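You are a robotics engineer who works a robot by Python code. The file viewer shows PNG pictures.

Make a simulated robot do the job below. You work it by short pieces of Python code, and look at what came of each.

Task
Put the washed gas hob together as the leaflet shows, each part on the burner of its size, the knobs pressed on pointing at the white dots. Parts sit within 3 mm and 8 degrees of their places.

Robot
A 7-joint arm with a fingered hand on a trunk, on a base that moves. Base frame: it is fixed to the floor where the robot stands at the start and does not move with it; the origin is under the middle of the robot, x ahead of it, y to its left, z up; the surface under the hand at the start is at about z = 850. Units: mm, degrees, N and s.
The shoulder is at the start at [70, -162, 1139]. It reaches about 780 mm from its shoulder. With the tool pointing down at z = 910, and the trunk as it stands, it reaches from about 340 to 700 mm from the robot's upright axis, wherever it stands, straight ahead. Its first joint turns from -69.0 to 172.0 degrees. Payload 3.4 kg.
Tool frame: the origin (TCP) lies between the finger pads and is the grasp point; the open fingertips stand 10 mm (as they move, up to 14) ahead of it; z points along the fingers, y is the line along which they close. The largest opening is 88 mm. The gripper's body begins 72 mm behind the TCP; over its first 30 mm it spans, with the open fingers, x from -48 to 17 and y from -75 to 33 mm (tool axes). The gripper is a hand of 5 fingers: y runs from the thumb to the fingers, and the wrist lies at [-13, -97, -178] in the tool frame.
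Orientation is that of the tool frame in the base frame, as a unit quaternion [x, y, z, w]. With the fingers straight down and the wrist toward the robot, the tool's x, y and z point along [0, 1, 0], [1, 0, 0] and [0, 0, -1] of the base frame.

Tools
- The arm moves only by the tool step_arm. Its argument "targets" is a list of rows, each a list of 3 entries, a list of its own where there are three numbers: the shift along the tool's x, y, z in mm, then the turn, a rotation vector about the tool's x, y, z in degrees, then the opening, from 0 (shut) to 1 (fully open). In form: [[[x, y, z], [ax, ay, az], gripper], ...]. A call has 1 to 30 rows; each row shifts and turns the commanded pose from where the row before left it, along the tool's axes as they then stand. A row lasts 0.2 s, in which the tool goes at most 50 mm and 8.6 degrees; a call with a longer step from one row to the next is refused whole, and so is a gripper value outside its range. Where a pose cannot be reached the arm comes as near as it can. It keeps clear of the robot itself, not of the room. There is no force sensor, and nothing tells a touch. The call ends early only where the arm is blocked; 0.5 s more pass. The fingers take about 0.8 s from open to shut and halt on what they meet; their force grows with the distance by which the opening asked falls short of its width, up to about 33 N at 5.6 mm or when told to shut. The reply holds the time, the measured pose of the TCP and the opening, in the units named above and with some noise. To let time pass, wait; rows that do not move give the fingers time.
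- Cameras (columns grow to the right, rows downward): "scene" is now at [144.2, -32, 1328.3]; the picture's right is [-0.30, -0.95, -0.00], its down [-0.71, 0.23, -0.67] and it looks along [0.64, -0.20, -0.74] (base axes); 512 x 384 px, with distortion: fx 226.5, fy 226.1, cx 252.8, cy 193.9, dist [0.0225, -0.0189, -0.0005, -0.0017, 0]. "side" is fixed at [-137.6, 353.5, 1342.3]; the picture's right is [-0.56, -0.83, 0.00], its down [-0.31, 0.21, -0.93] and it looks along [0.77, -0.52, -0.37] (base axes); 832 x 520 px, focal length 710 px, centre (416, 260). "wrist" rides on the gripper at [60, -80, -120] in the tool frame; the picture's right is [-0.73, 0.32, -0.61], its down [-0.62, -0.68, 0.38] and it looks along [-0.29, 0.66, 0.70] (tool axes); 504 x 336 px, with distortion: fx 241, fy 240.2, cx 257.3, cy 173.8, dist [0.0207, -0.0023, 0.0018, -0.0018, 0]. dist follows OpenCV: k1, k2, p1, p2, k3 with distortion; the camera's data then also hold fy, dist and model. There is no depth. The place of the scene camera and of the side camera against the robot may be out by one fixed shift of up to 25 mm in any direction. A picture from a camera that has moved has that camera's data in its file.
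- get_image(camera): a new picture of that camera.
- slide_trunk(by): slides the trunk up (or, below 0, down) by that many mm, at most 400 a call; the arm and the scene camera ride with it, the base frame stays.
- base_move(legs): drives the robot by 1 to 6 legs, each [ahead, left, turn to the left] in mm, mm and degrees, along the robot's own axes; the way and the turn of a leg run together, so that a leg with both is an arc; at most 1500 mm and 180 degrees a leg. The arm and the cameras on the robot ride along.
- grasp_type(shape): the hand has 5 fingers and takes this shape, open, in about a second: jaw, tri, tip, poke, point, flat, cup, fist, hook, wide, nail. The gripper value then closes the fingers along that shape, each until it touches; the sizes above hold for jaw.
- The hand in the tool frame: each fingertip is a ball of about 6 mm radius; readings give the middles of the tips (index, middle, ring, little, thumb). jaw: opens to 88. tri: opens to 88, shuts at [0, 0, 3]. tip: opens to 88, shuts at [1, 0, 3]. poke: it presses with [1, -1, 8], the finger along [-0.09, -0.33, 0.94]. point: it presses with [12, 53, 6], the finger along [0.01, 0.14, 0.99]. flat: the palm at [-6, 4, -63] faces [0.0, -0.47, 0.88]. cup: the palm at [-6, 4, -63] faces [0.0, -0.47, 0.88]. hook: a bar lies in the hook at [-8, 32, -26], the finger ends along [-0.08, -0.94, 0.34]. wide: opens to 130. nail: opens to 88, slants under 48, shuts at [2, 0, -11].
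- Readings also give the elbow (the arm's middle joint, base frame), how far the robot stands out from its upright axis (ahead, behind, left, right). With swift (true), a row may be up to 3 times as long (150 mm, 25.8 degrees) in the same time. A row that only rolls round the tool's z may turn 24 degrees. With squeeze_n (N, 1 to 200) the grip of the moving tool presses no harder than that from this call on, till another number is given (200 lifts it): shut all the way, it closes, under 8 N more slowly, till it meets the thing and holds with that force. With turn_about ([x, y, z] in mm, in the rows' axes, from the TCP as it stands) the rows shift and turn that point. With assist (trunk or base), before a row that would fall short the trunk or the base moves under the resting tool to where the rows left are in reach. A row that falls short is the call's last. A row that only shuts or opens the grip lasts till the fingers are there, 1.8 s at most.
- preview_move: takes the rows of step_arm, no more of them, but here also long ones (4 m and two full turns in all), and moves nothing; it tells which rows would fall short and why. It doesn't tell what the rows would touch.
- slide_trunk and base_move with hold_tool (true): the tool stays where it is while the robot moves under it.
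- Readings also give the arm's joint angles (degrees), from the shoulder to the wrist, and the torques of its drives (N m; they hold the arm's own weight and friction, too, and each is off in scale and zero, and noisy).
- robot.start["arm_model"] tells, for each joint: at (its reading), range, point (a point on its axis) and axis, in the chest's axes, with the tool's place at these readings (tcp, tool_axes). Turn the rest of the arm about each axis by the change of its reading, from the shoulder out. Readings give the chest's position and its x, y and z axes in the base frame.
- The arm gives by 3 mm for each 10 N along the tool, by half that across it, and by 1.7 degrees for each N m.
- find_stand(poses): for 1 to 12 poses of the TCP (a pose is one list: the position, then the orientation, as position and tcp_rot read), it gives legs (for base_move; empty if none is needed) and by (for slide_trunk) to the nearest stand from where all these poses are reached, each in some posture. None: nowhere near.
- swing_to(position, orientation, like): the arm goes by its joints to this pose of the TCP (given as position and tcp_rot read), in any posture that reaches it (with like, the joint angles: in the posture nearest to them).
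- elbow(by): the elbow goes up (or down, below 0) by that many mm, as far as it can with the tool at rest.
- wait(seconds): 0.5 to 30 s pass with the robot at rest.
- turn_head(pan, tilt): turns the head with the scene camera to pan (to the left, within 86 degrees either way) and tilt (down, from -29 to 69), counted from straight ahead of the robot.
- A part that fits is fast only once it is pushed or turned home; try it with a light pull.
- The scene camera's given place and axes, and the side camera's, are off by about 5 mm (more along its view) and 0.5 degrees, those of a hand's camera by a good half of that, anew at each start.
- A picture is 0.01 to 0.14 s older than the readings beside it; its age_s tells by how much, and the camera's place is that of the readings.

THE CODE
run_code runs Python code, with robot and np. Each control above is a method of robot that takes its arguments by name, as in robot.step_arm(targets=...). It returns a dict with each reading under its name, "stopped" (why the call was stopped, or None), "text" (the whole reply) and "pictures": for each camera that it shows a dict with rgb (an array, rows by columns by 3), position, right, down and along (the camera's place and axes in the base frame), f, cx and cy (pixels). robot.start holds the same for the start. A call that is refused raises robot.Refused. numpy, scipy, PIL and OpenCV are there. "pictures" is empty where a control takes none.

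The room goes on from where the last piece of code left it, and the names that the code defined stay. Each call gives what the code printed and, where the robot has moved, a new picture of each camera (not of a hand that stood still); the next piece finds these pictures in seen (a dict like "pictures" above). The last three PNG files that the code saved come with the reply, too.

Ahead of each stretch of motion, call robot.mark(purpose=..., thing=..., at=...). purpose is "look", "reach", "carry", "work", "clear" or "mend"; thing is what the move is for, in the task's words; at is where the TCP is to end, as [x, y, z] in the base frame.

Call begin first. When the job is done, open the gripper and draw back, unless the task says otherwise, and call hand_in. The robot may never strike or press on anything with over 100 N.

Request:
begin()

```text
The code runs in /workdir/runs/start0.
time: 0.0
position: [506.0, -213.2, 1188.8]
tcp_rot: [0.708, 0.706, 0.001, -0.001]
gripper_width: 87.6
shape: jaw
fingertips: [[5.0, 48.3, 2.2], [-8.9, 49.8, 3.1], [-23.0, 49.9, 0.0], [-35.8, 48.0, -16.4], [-0.2, -49.8, 1.0]]
joint angles: [134.5, 52.6, -104.6, 99.7, 93.1, -80.8, 46.2]
joint torques: [9.57, -5.16, 4.11, -1.62, -0.24, 0.31, 0.06]
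elbow: [223.5, -387.4, 1280.9]
trunk travel left (down, up): [-625.0, 315.0]
robot x, y, heading: [-0.7, -0.3, 0.2]
stands out: [569.0, 261.0, 261.0, 463.0]
chest position: [1.1, -1.8, 1139.6]
chest axes: [[1.0, 0.0, -0.0006], [0.0, 1.0, 0.0019], [0.0006, -0.0019, 1.0]]
head pan, tilt: [-17.5, 48.0]
at 0 s; pictures: scene, wrist, side
```

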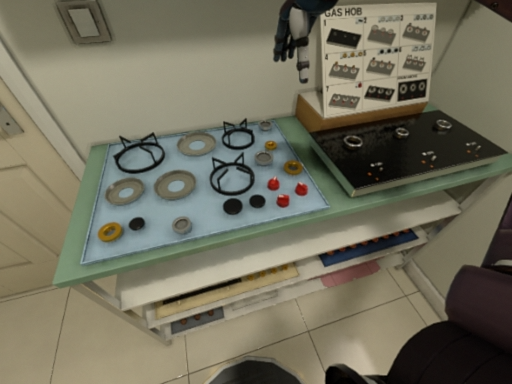

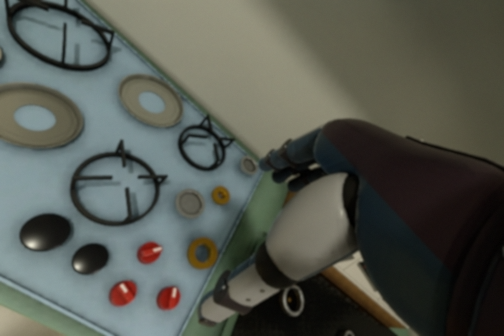

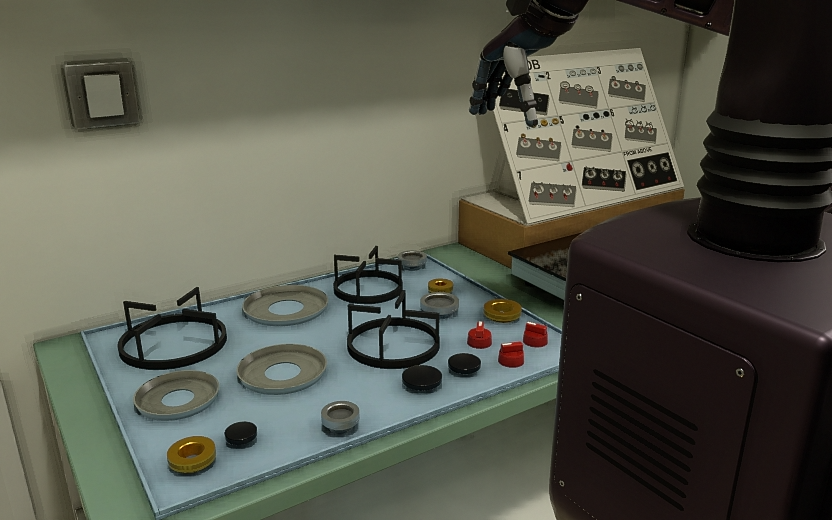

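```python
import cv2, os
from PIL import Image
print(robot.start.keys())
for k,v in robot.start.items():
    if k not in('pictures','text'): print(k,v)
P=robot.start['pictures']
for k,v in P.items():
    print(k,{a:b for a,b in v.items() if a!='rgb'})
def crop(img,box,s,name):
    x0,y0,x1,y1=box
    im=cv2.resize(img[y0:y1,x0:x1],None,fx=s,fy=s,interpolation=cv2.INTER_CUBIC)
    Image.fromarray(im).save(name)
crop(P['scene']['rgb'],(290,0,512,200),5,'a.png')
crop(P['side']['rgb'],(480,40,700,240),5,'b.png')
crop(P['side']['rgb'],(80,230,580,520),3,'c.png')
print(os.getcwd())
```

```text
dict_keys(['stopped', 'text', 'time', 'position', 'tcp_rot', 'gripper_width', 'shape', 'fingertips', 'joint angles', 'joint torques', 'elbow', 'trunk travel left (down, up)', 'robot x, y, heading', 'stands out', 'chest position', 'chest axes', 'head pan, tilt', 'pictures', 'arm_model'])
stopped None
time 0.0
position [506.0, -213.2, 1188.8]
tcp_rot [0.708, 0.706, 0.001, -0.001]
gripper_width 87.6
shape jaw
fingertips [[5.0, 48.3, 2.2], [-8.9, 49.8, 3.1], [-23.0, 49.9, 0.0], [-35.8, 48.0, -16.4], [-0.2, -49.8, 1.0]]
joint angles [134.5, 52.6, -104.6, 99.7, 93.1, -80.8, 46.2]
joint torques [9.57, -5.16, 4.11, -1.62, -0.24, 0.31, 0.06]
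elbow [223.5, -387.4, 1280.9]
trunk travel left (down, up) [-625.0, 315.0]
robot x, y, heading [-0.7, -0.3, 0.2]
stands out [569.0, 261.0, 261.0, 463.0]
chest position [1.1, -1.8, 1139.6]
chest axes [[1.0, 0.0, -0.0006], [0.0, 1.0, 0.0019], [0.0006, -0.0019, 1.0]]
head pan, tilt [-17.5, 48.0]
arm_model {'at': [134.54, 52.58, -104.58, 99.69, 93.08, -80.82, 46.25], 'range': [[-66.0, 170.0], [-23.0, 147.0], [-147.0, 147.0], [2.0, 144.0], [-164.0, 164.0], [-81.0, 81.0], [-172.0, 172.0]], 'point': [[69.3, -93.0, 0.2], [69.3, -159.5, 0.3], [109.4, -233.0, 40.0], [223.7, -387.8, 142.8], [292.9, -347.7, 180.1], [406.7, -221.0, 230.1], [439.8, -221.1, 186.2]], 'axis': [[0.0, -1.0, 0.0019], [0.7018, -0.0014, -0.7124], [0.4328, -0.7934, 0.4279], [-0.5367, 0.1546, 0.8295], [0.6411, 0.7139, 0.2818], [0.5766, -0.6903, 0.437], [0.6023, -0.0022, -0.7983]], 'slides': [False, False, False, False, False, False, False], 'tcp': [503.7, -208.8, 52.3], 'tool_axes': [[0.0, 1.0, -0.0028], [1.0, 0.0, 0.0006], [0.0006, -0.0028, -1.0]]}
scene {'position': array([ 144.2,  -32. , 1328.3]), 'right': array([-0.3012, -0.9536, -0.0016]), 'down': array([-0.7086,  0.225 , -0.6688]), 'along': array([ 0.6381, -0.2003, -0.7434]), 'f': 226.5, 'cx': 252.8, 'cy': 193.9, 'fy': 226.1, 'dist': array([ 0.0225, -0.0189, -0.0005, -0.0017,  0.    ]), 'model': 'radial', 'age_s': 0.023}
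wrist {'position': array([ 425.8, -153.9, 1309.6]), 'right': array([ 0.3232, -0.7262,  0.6068]), 'down': array([-0.6816, -0.6234, -0.3831]), 'along': array([ 0.6565, -0.2898, -0.6964]), 'f': 241.0, 'cx': 257.3, 'cy': 173.8, 'fy': 240.2, 'dist': array([ 0.0207, -0.0023,  0.0018, -0.0018,  0.    ]), 'model': 'radial', 'age_s': 0.029}
side {'position': array([-137.6,  353.5, 1342.3]), 'right': array([-0.5591, -0.8291,  0.    ]), 'down': array([-0.3093,  0.2085, -0.9278]), 'along': array([ 0.7693, -0.5187, -0.373 ]), 'f': 709.6, 'cx': 416.0, 'cy': 260.0, 'age_s': 0.017}
/workdir/runs/start0
at 0 s; pictures: a.png, b.png, c.png
```

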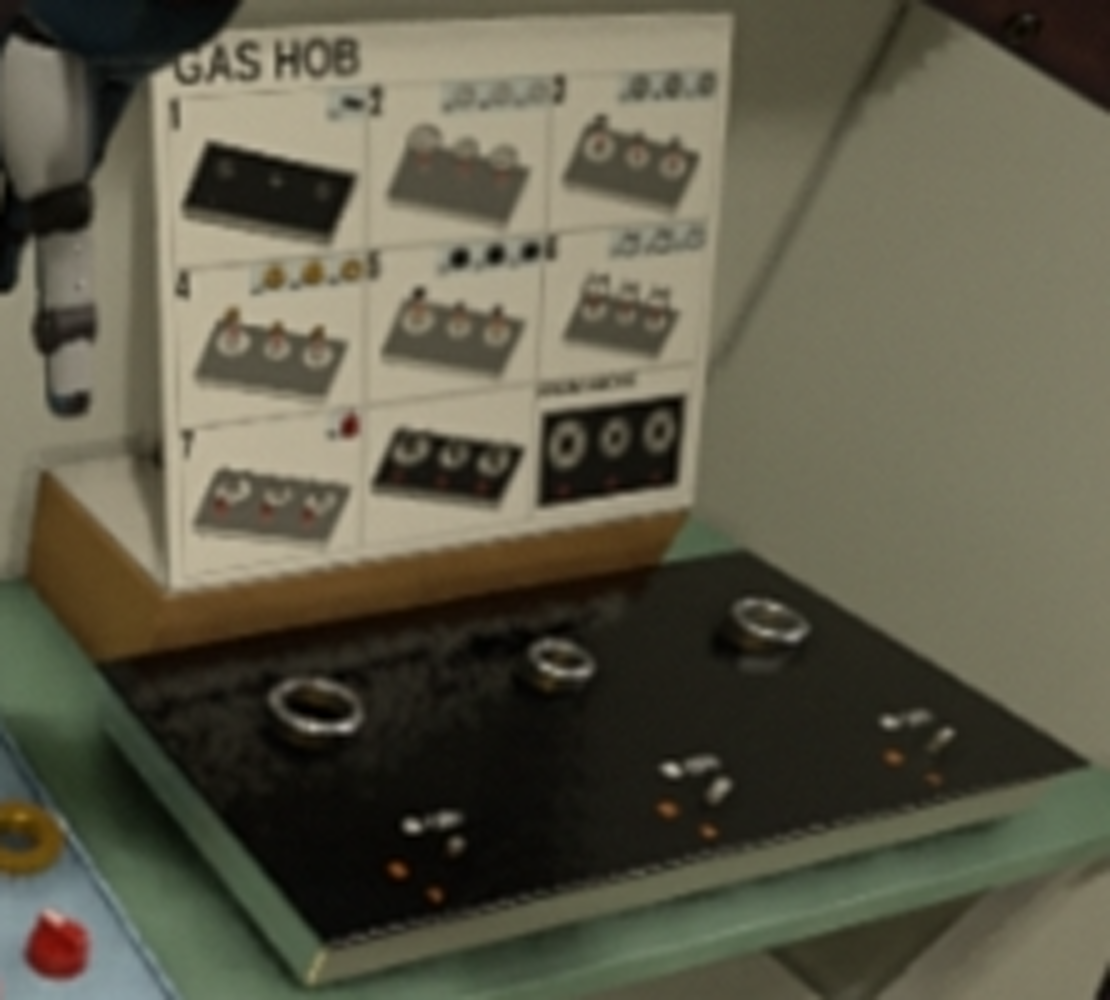

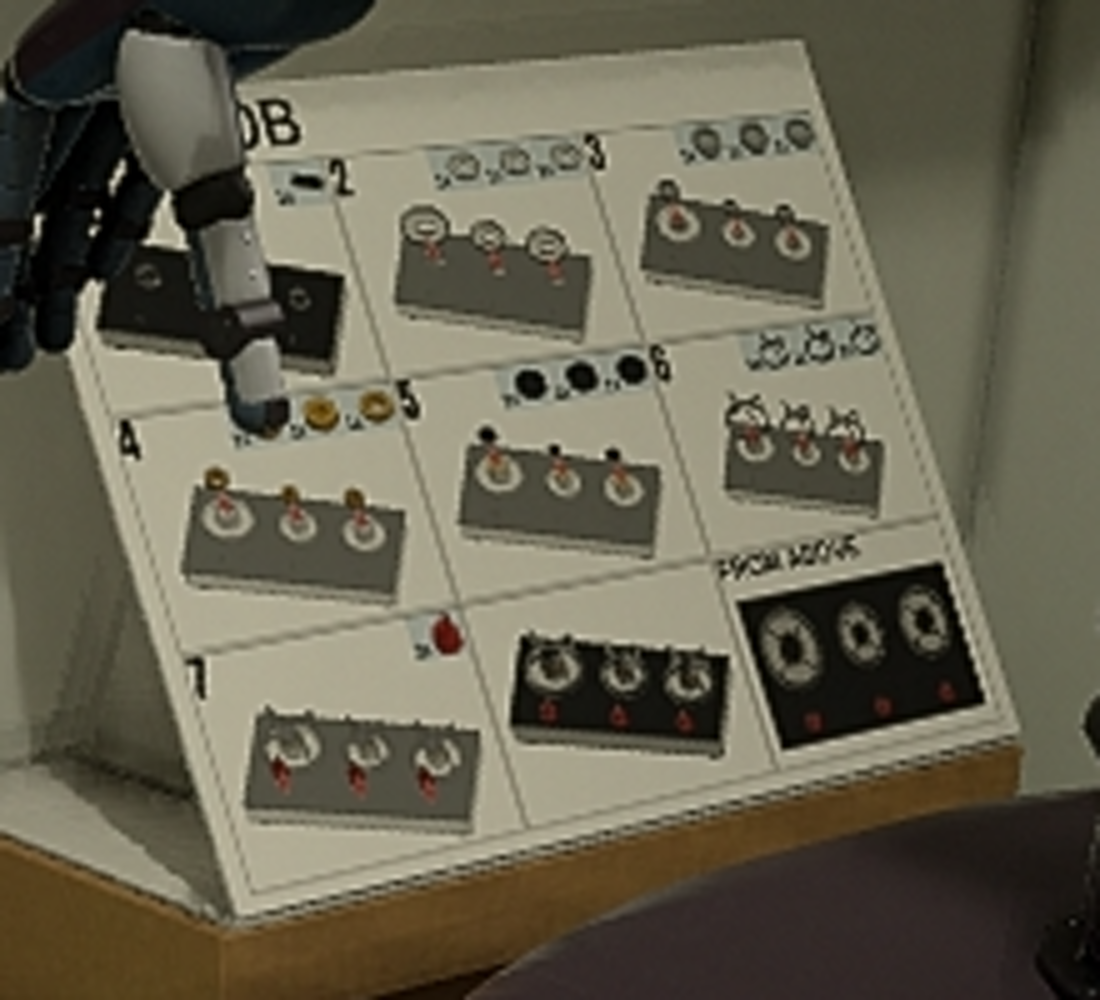

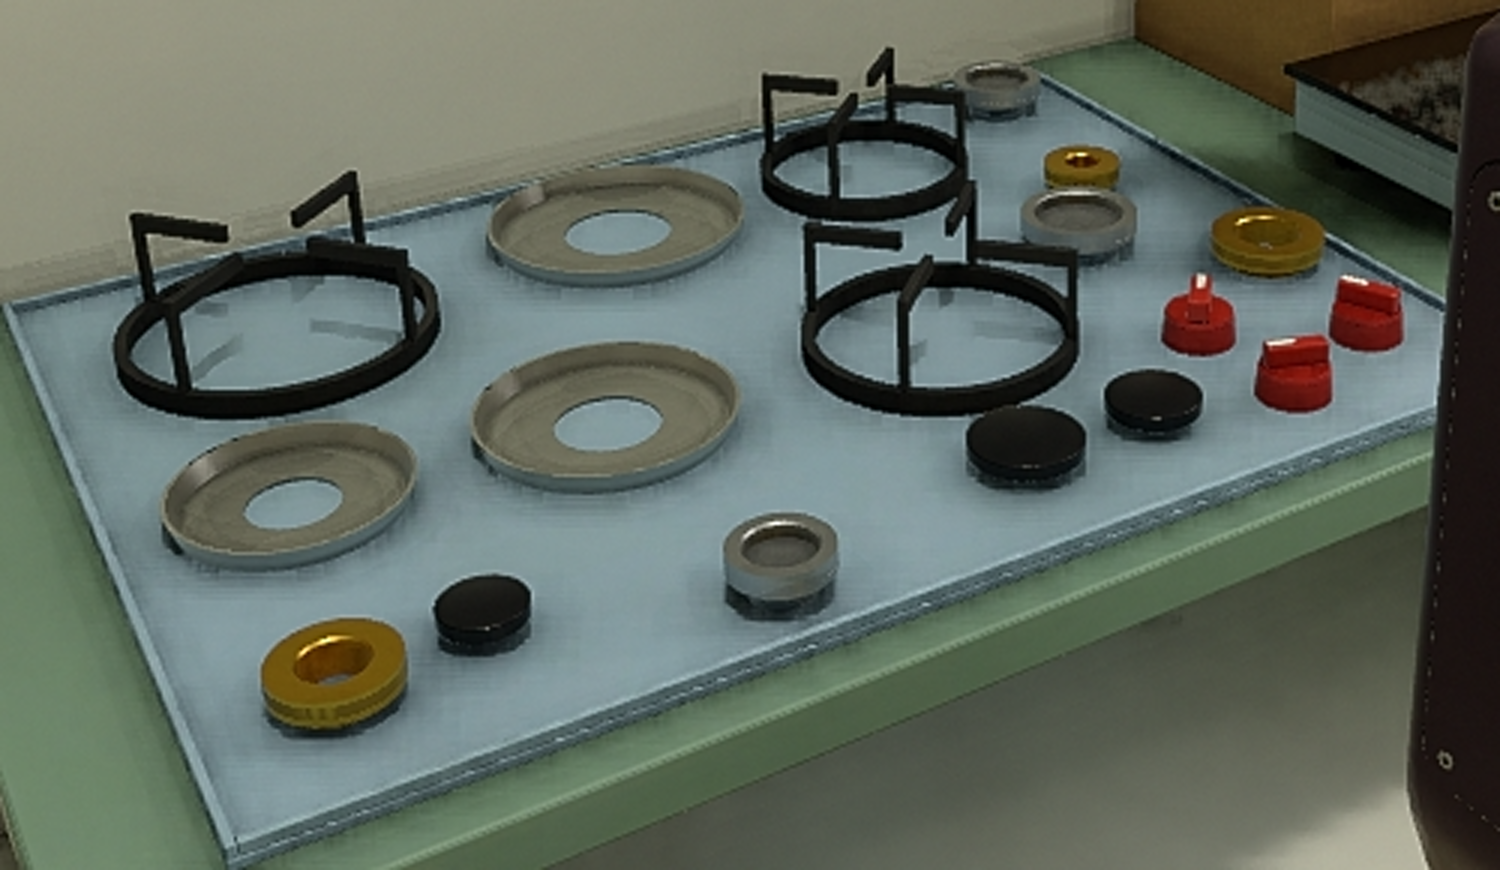

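```python
from scipy.spatial.transform import Rotation as Rot
import time
def grab(cam,n=6):
    ps=[robot.get_image(camera=cam) for _ in range(n)]
    ps=[p['pictures'][cam] for p in ps]
    out=dict(ps[-1]); out['rgb']=np.clip(np.mean([p['rgb'].astype(np.float32) for p in ps],0)+.5,0,255).astype(np.uint8)
    out['rgbf']=np.mean([p['rgb'].astype(np.float32) for p in ps],0)
    for k in('position','right','down','along'): out[k]=np.mean([p[k] for p in ps],0)
    return out
def KD(c):
    K=np.array([[c['f'],0,c['cx']],[0,c.get('fy',c['f']),c['cy']],[0,0,1.]])
    D=np.array(c.get('dist',np.zeros(5)),float)
    return K,D
def Rc(c):
    R=np.array([c['right'],c['down'],c['along']],float)
    u,s,vt=np.linalg.svd(R); return u@vt
def proj(c,X):
    X=np.atleast_2d(np.array(X,float)); K,D=KD(c)
    Xc=(X-c['position'])@Rc(c).T
    p,_=cv2.projectPoints(Xc.reshape(-1,1,3),np.zeros(3),np.zeros(3),K,D)
    return p.reshape(-1,2)
def ray(c,uv):
    uv=np.atleast_2d(np.array(uv,float));K,D=KD(c)
    n=cv2.undistortPointsIter(uv.reshape(-1,1,2),K,D,None,None,(cv2.TERM_CRITERIA_COUNT|cv2.TERM_CRITERIA_EPS,50,1e-9)).reshape(-1,2)
    d=np.c_[n,np.ones(len(n))]@Rc(c)
    return d/np.linalg.norm(d,axis=1,keepdims=True)
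def bp(c,uv,z):
    d=ray(c,uv); t=(z-c['position'][2])/d[:,2]
    return c['position']+d*t[:,None]
def tri(cs,uvs):
    A=np.zeros((3,3));b=np.zeros(3)
    for c,uv in zip(cs,uvs):
        d=ray(c,uv)[0];M=np.eye(3)-np.outer(d,d);A+=M;b+=M@c['position']
    X=np.linalg.solve(A,b)
    return X,[np.round(proj(c,X)[0]-uv,1) for c,uv in zip(cs,uvs)]
t=time.time()
S0=grab('scene',8);D0=grab('side',8);W0=grab('wrist',8)
print(time.time()-t, robot.get_image(camera='side')['text'])
crop(S0['rgb'],(300,0,450,125),8,'a.png')
crop(D0['rgb'],(570,90,690,210),9,'b.png')
crop(W0['rgb'],(0,0,330,336),3.3,'c.png')
```

```text
18.45978045463562 taken
at 0 s; pictures: a.png, b.png, c.png
```

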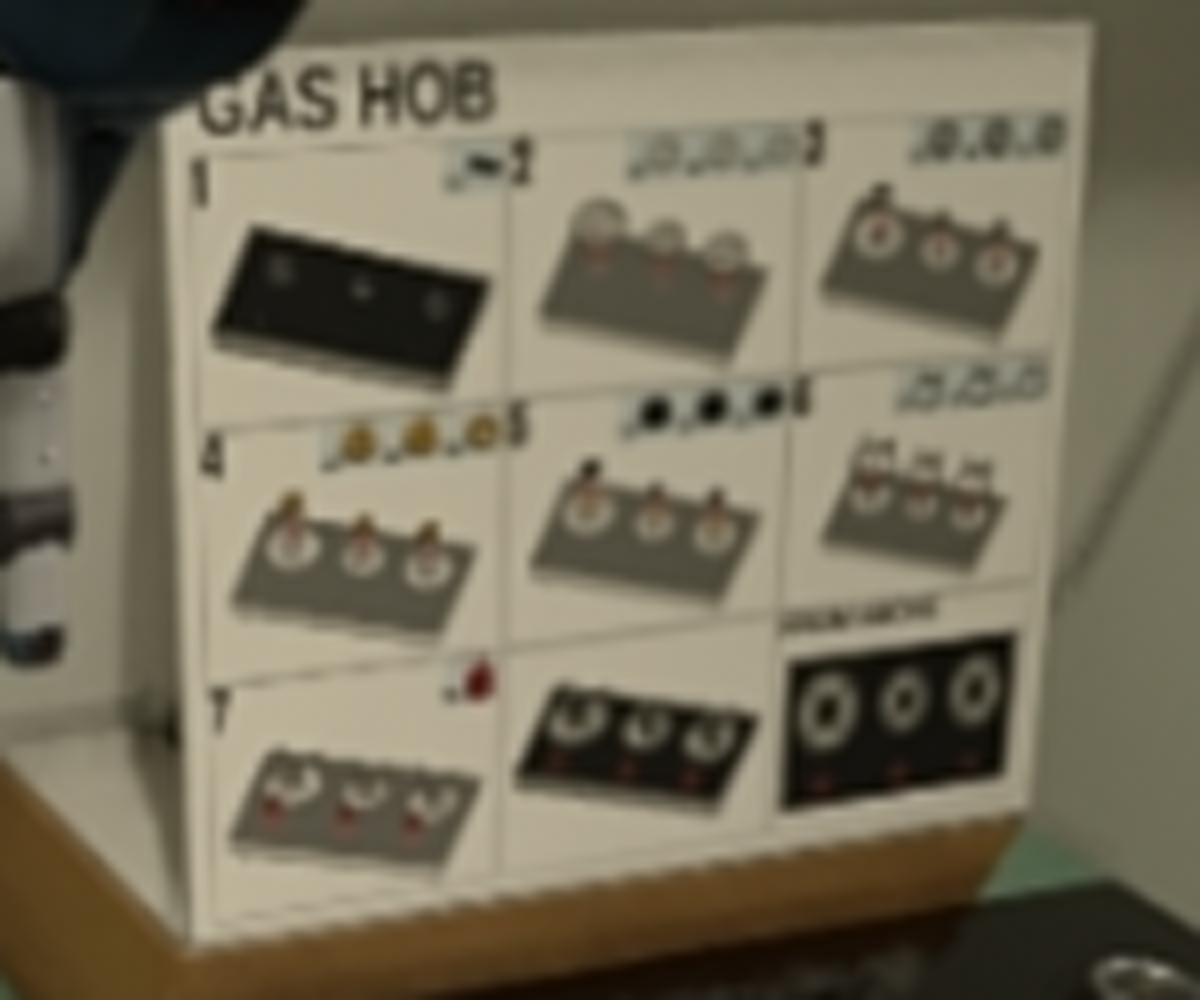

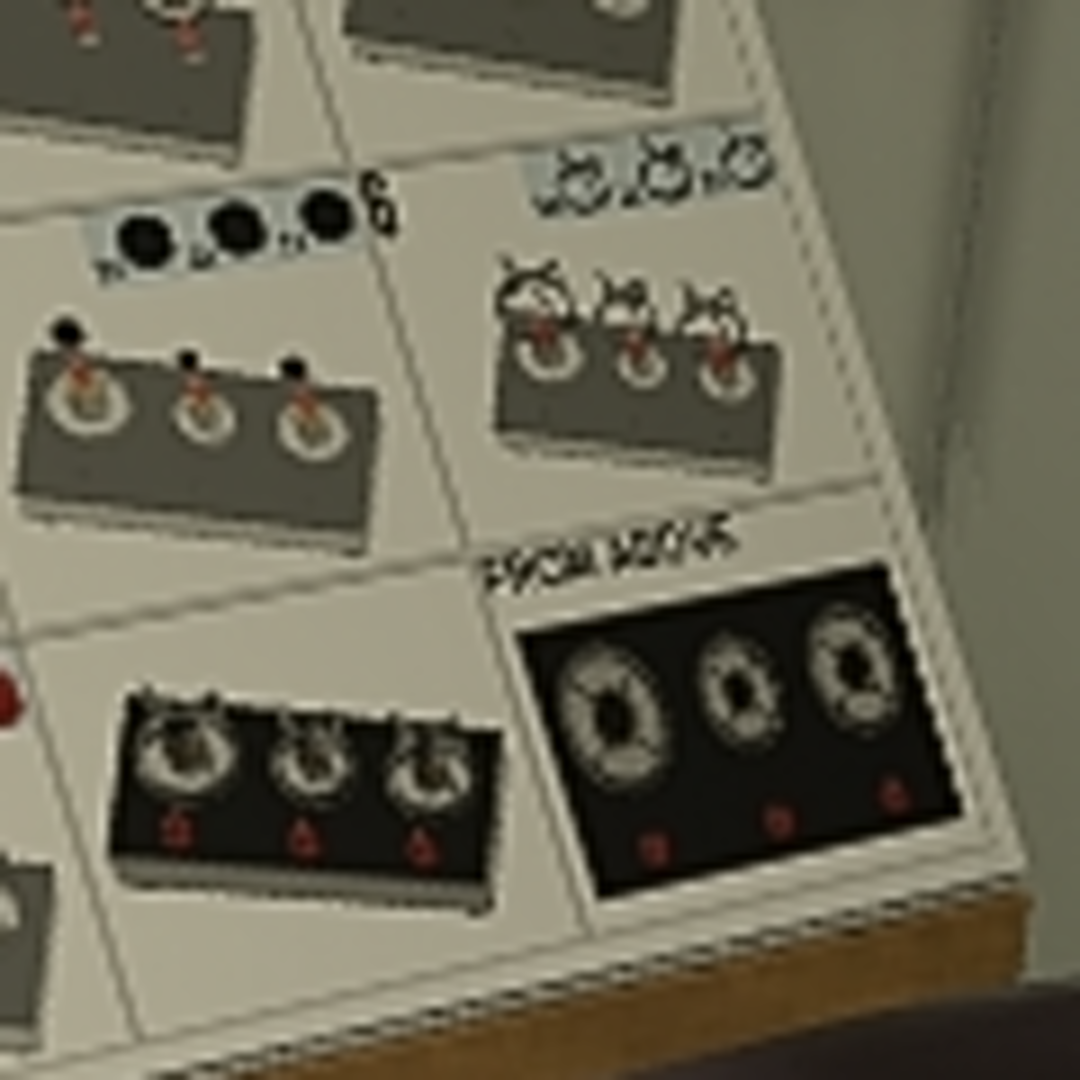

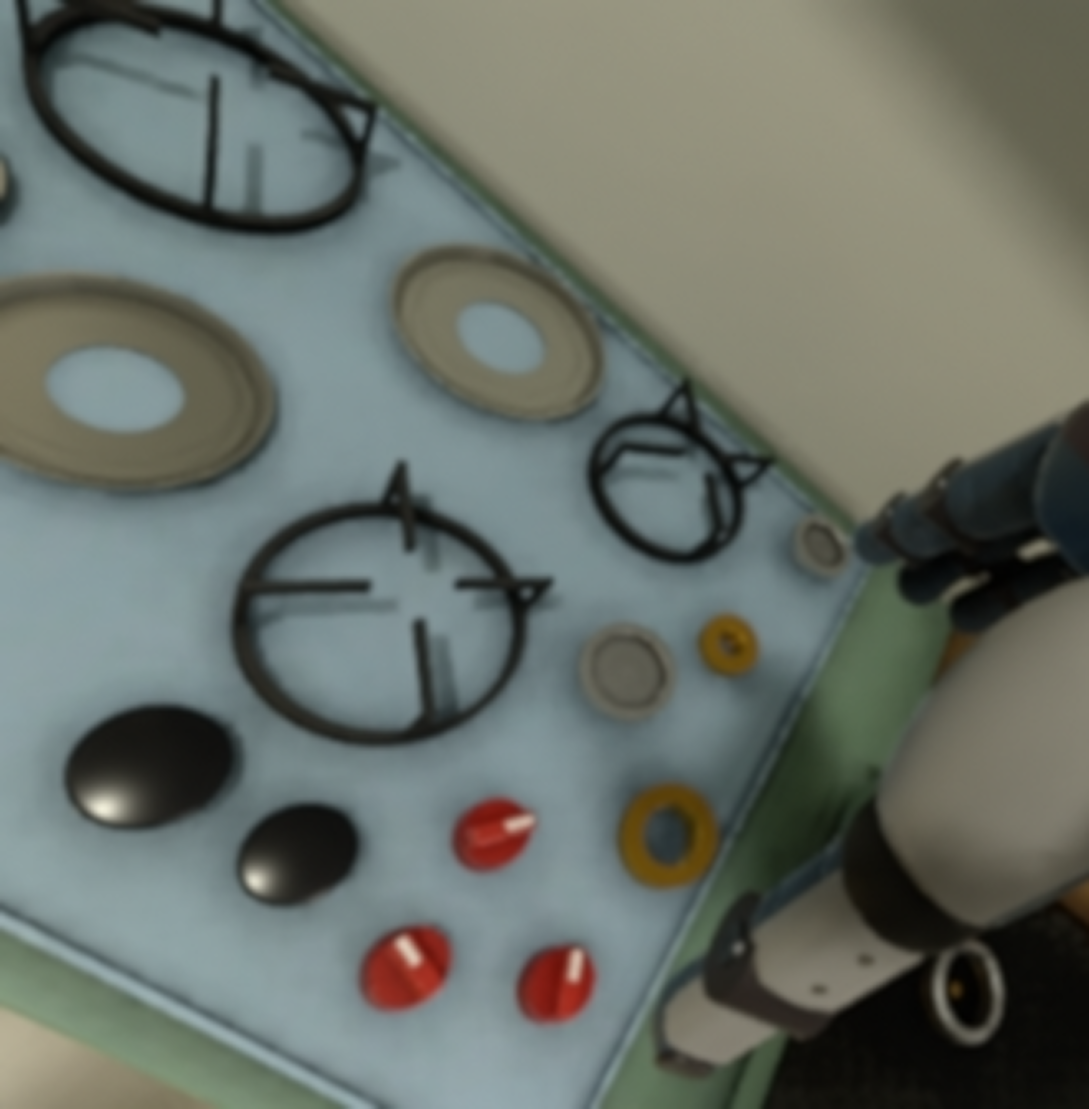

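```python
def ortho(c,xr,yr,z,s=2.0,key='rgb'):
    xs=np.arange(xr[1],xr[0],-1/s); ys=np.arange(yr[1],yr[0],-1/s)
    Y,X=np.meshgrid(ys,xs)
    Pw=np.c_[X.ravel(),Y.ravel(),np.full(X.size,z)]
    Xc=(Pw-c['position'])@Rc(c).T
    K,D=KD(c)
    x=Xc[:,0]/Xc[:,2];y=Xc[:,1]/Xc[:,2];r2=x*x+y*y
    k=1+D[0]*r2+D[1]*r2**2+D[4]*r2**3
    xd=x*k+2*D[2]*x*y+D[3]*(r2+2*x*x); yd=y*k+D[2]*(r2+2*y*y)+2*D[3]*x*y
    u=(K[0,0]*xd+K[0,2]);v=(K[1,1]*yd+K[1,2])
    bad=(Xc[:,2]<=0)|(r2>2.6); u[bad]=-100
    im=cv2.remap(c[key],u.reshape(X.shape).astype(np.float32),v.reshape(X.shape).astype(np.float32),cv2.INTER_CUBIC)
    return im
def grid(im,xr,yr,s,step=50):
    im=im.copy()
    for x in np.arange(np.ceil(xr[0]/step)*step,xr[1],step):
        r=int((xr[1]-x)*s); cv2.line(im,(0,r),(12,r),(255,255,0),1); cv2.putText(im,str(int(x)),(14,r+4),0,0.4,(255,255,0),1)
        for y in np.arange(np.ceil(yr[0]/step)*step,yr[1],step):
            cv2.drawMarker(im,(int((yr[1]-y)*s),r),(255,255,0),cv2.MARKER_CROSS,5,1)
    for y in np.arange(np.ceil(yr[0]/step)*step,yr[1],step):
        q=int((yr[1]-y)*s); cv2.putText(im,str(int(y)),(q-12,12),0,0.4,(255,255,0),1)
    return im
xr=(200,800);yr=(-850,350)
for c,n in((S0,'a'),(D0,'b'),(W0,'c')):
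    Image.fromarray(grid(ortho(c,xr,yr,855,1.3),xr,yr,1.3)).save(n+'.png')
```

```text
at 0 s; pictures: a.png, b.png, c.png
```

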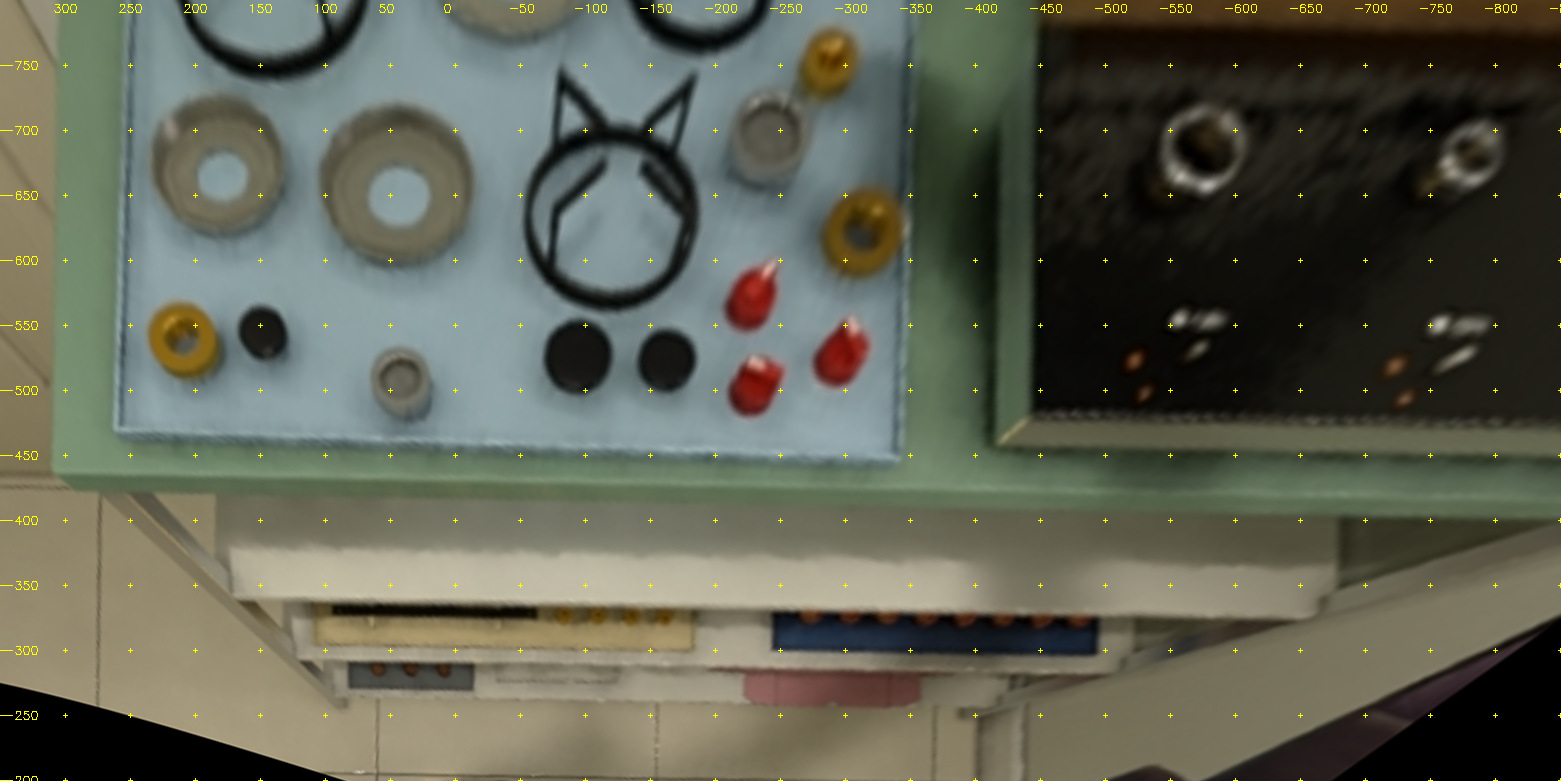

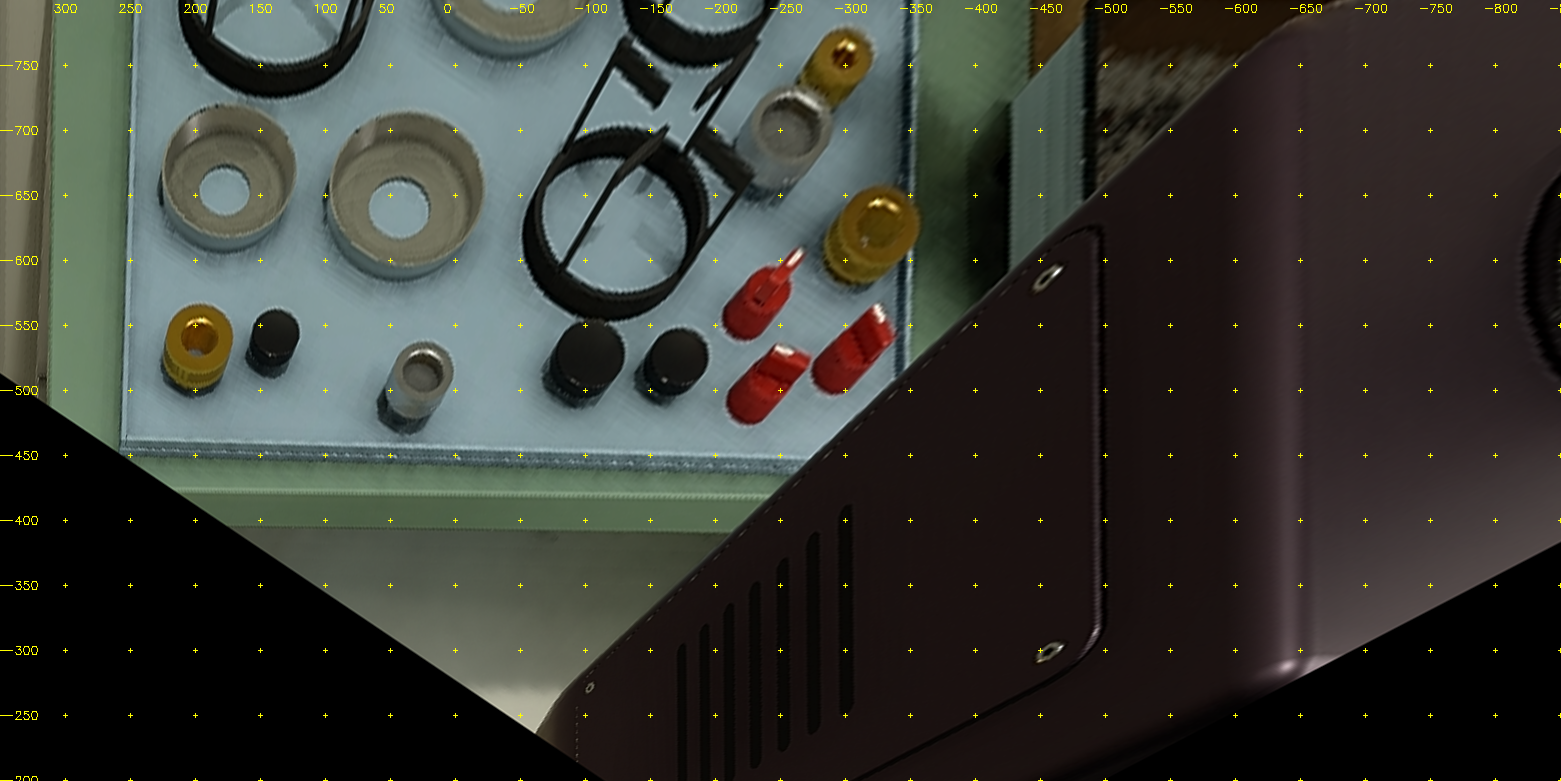

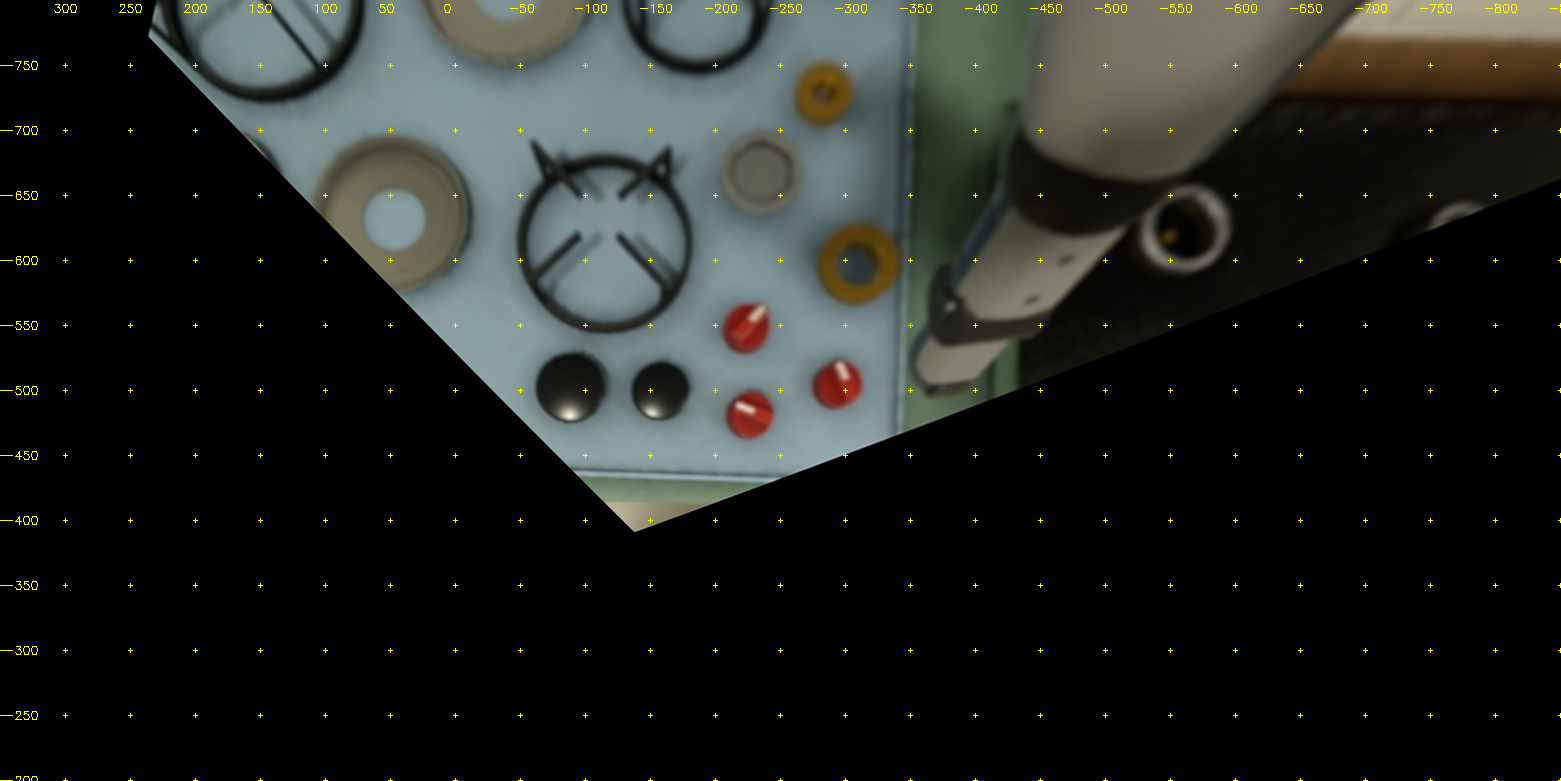

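```python
def cropg(img,box,s,name=None,gamma=1.0,tick=10):
    x0,y0,x1,y1=box
    im=cv2.resize(img[y0:y1,x0:x1],None,fx=s,fy=s,interpolation=cv2.INTER_CUBIC)
    if gamma!=1: im=(255*(np.clip(im,0,255)/255.)**gamma)
    im=np.ascontiguousarray(np.clip(im,0,255).astype(np.uint8))
    if tick:
        for x in range(-(-x0//tick)*tick,x1,tick):
            q=int((x-x0+.5)*s); cv2.line(im,(q,0),(q,8),(255,255,0),1); cv2.putText(im,str(x),(q-12,20),0,0.4,(255,255,0),1)
        for y in range(-(-y0//tick)*tick,y1,tick):
            q=int((y-y0+.5)*s); cv2.line(im,(0,q),(8,q),(255,255,0),1); cv2.putText(im,str(y),(10,q+4),0,0.4,(255,255,0),1)
    if name: Image.fromarray(im).save(name)
    return im
cropg(D0['rgbf'],(110,280,270,480),6,'a.png',0.7)
cropg(D0['rgbf'],(390,240,560,400),7,'b.png',0.7)
cropg(D0['rgbf'],(230,270,450,445),6,'c.png',0.7);
```

```text
at 0 s; pictures: a.png, b.png, c.png
```

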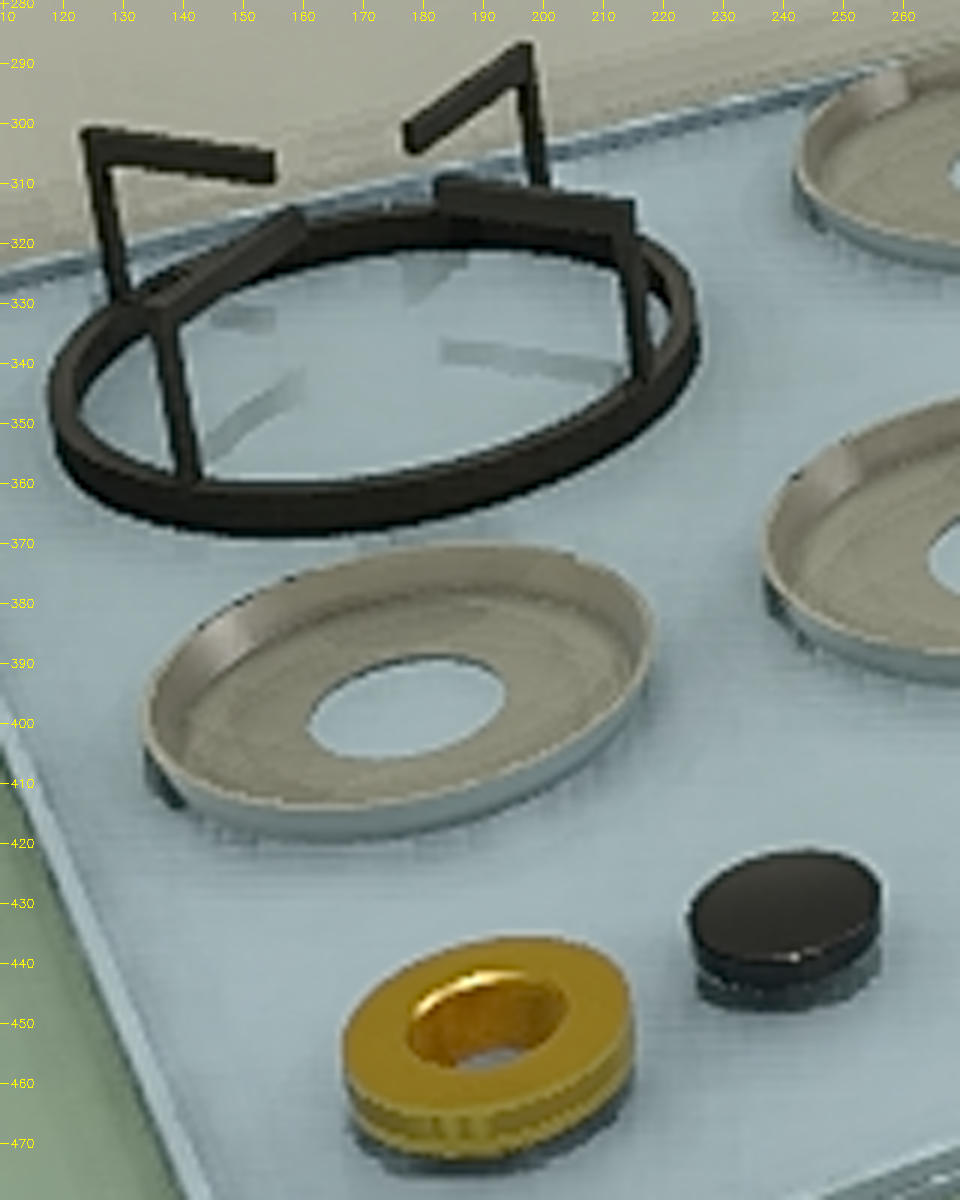

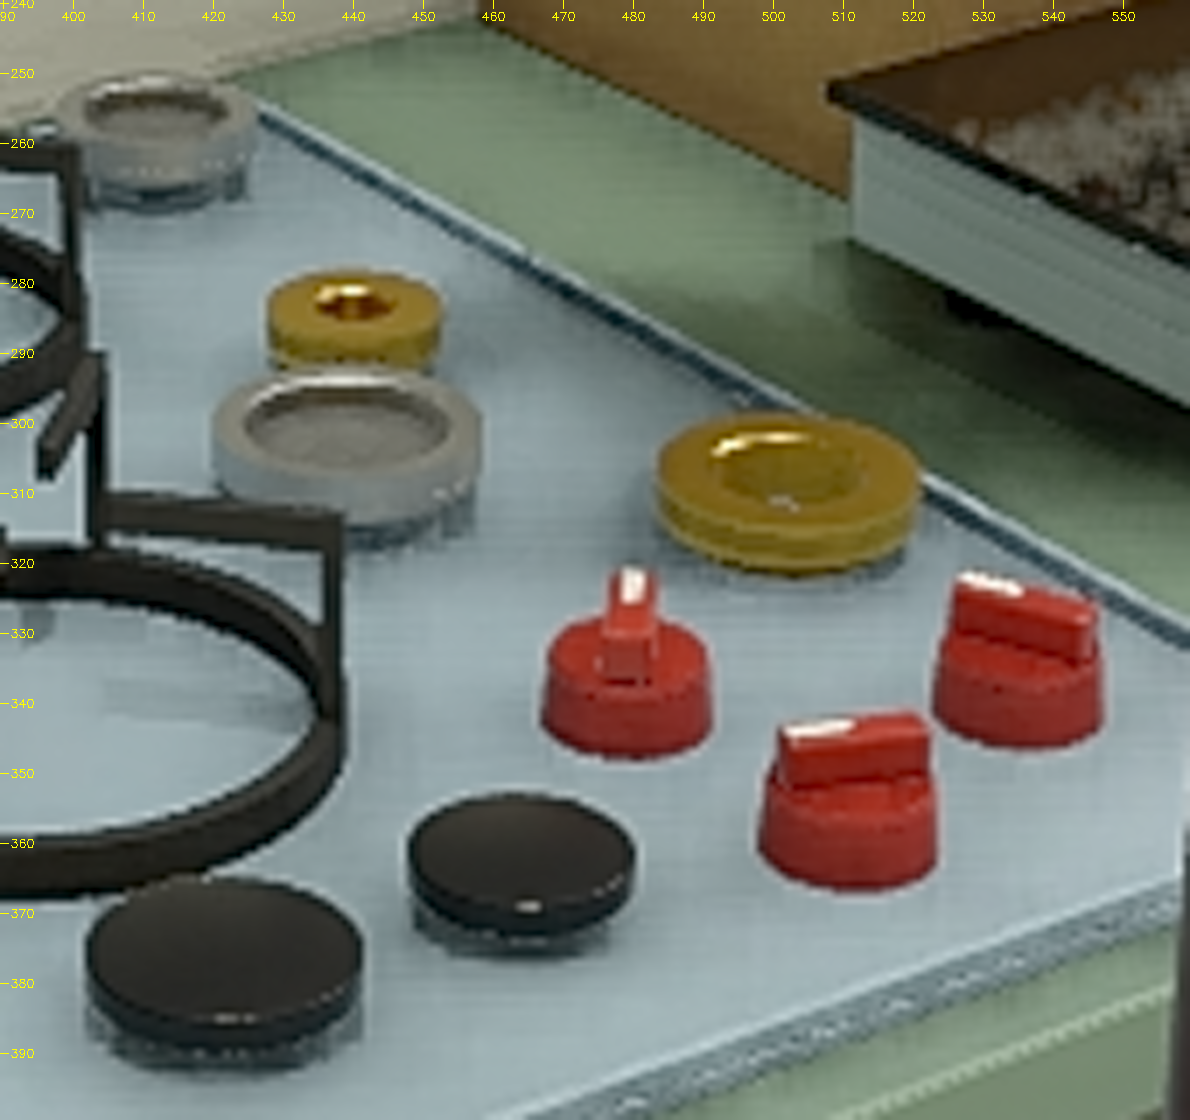

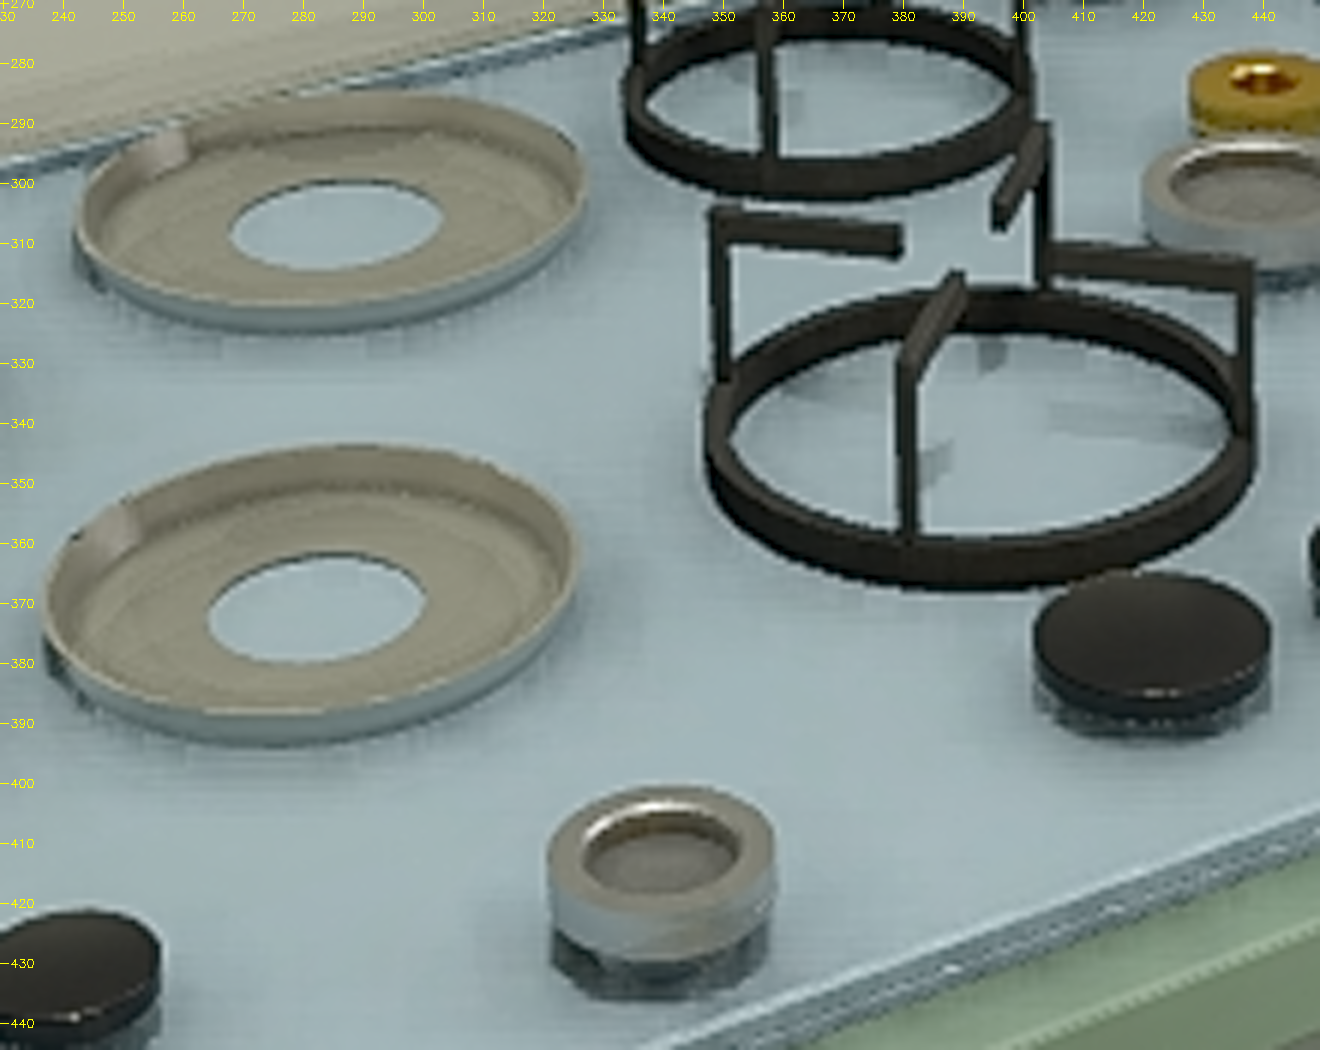

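```python
r=robot.get_image(camera='wrist');print({k:v for k,v in r.items() if k!='pictures'})
for i in range(4):
    p=robot.get_image(camera='wrist')['pictures']['wrist'];print(p['position'],p['along'],p['right'])
for i in range(3):
    p=robot.get_image(camera='scene')['pictures']['scene'];print(p['position'],p['along'],p['right'])
print([a for a in dir(robot) if not a.startswith('_')])
xr=(400,950);yr=(-400,300)
for c,n in((S0,'a'),(D0,'b'),(W0,'c')):
    Image.fromarray(grid(ortho(c,xr,yr,855,1.6),xr,yr,1.6)).save(n+'.png')
```

```text
{'stopped': None, 'text': 'taken', 'taken': ''}
[ 425.8 -153.9 1309.6] [ 0.6565 -0.2898 -0.6964] [ 0.3232 -0.7262  0.6068]
[ 425.8 -153.9 1309.6] [ 0.6565 -0.2898 -0.6964] [ 0.3232 -0.7262  0.6068]
[ 425.8 -153.9 1309.6] [ 0.6565 -0.2898 -0.6964] [ 0.3232 -0.7262  0.6068]
[ 425.8 -153.9 1309.6] [ 0.6565 -0.2898 -0.6964] [ 0.3232 -0.7262  0.6068]
[ 144.2  -32.  1328.3] [ 0.6381 -0.2003 -0.7434] [-0.3012 -0.9536 -0.0016]
[ 144.2  -32.  1328.3] [ 0.6381 -0.2003 -0.7434] [-0.3012 -0.9536 -0.0016]
[ 144.2  -32.  1328.3] [ 0.6381 -0.2003 -0.7434] [-0.3012 -0.9536 -0.0016]
['Refused', 'start']
at 0 s; pictures: a.png, b.png, c.png
```

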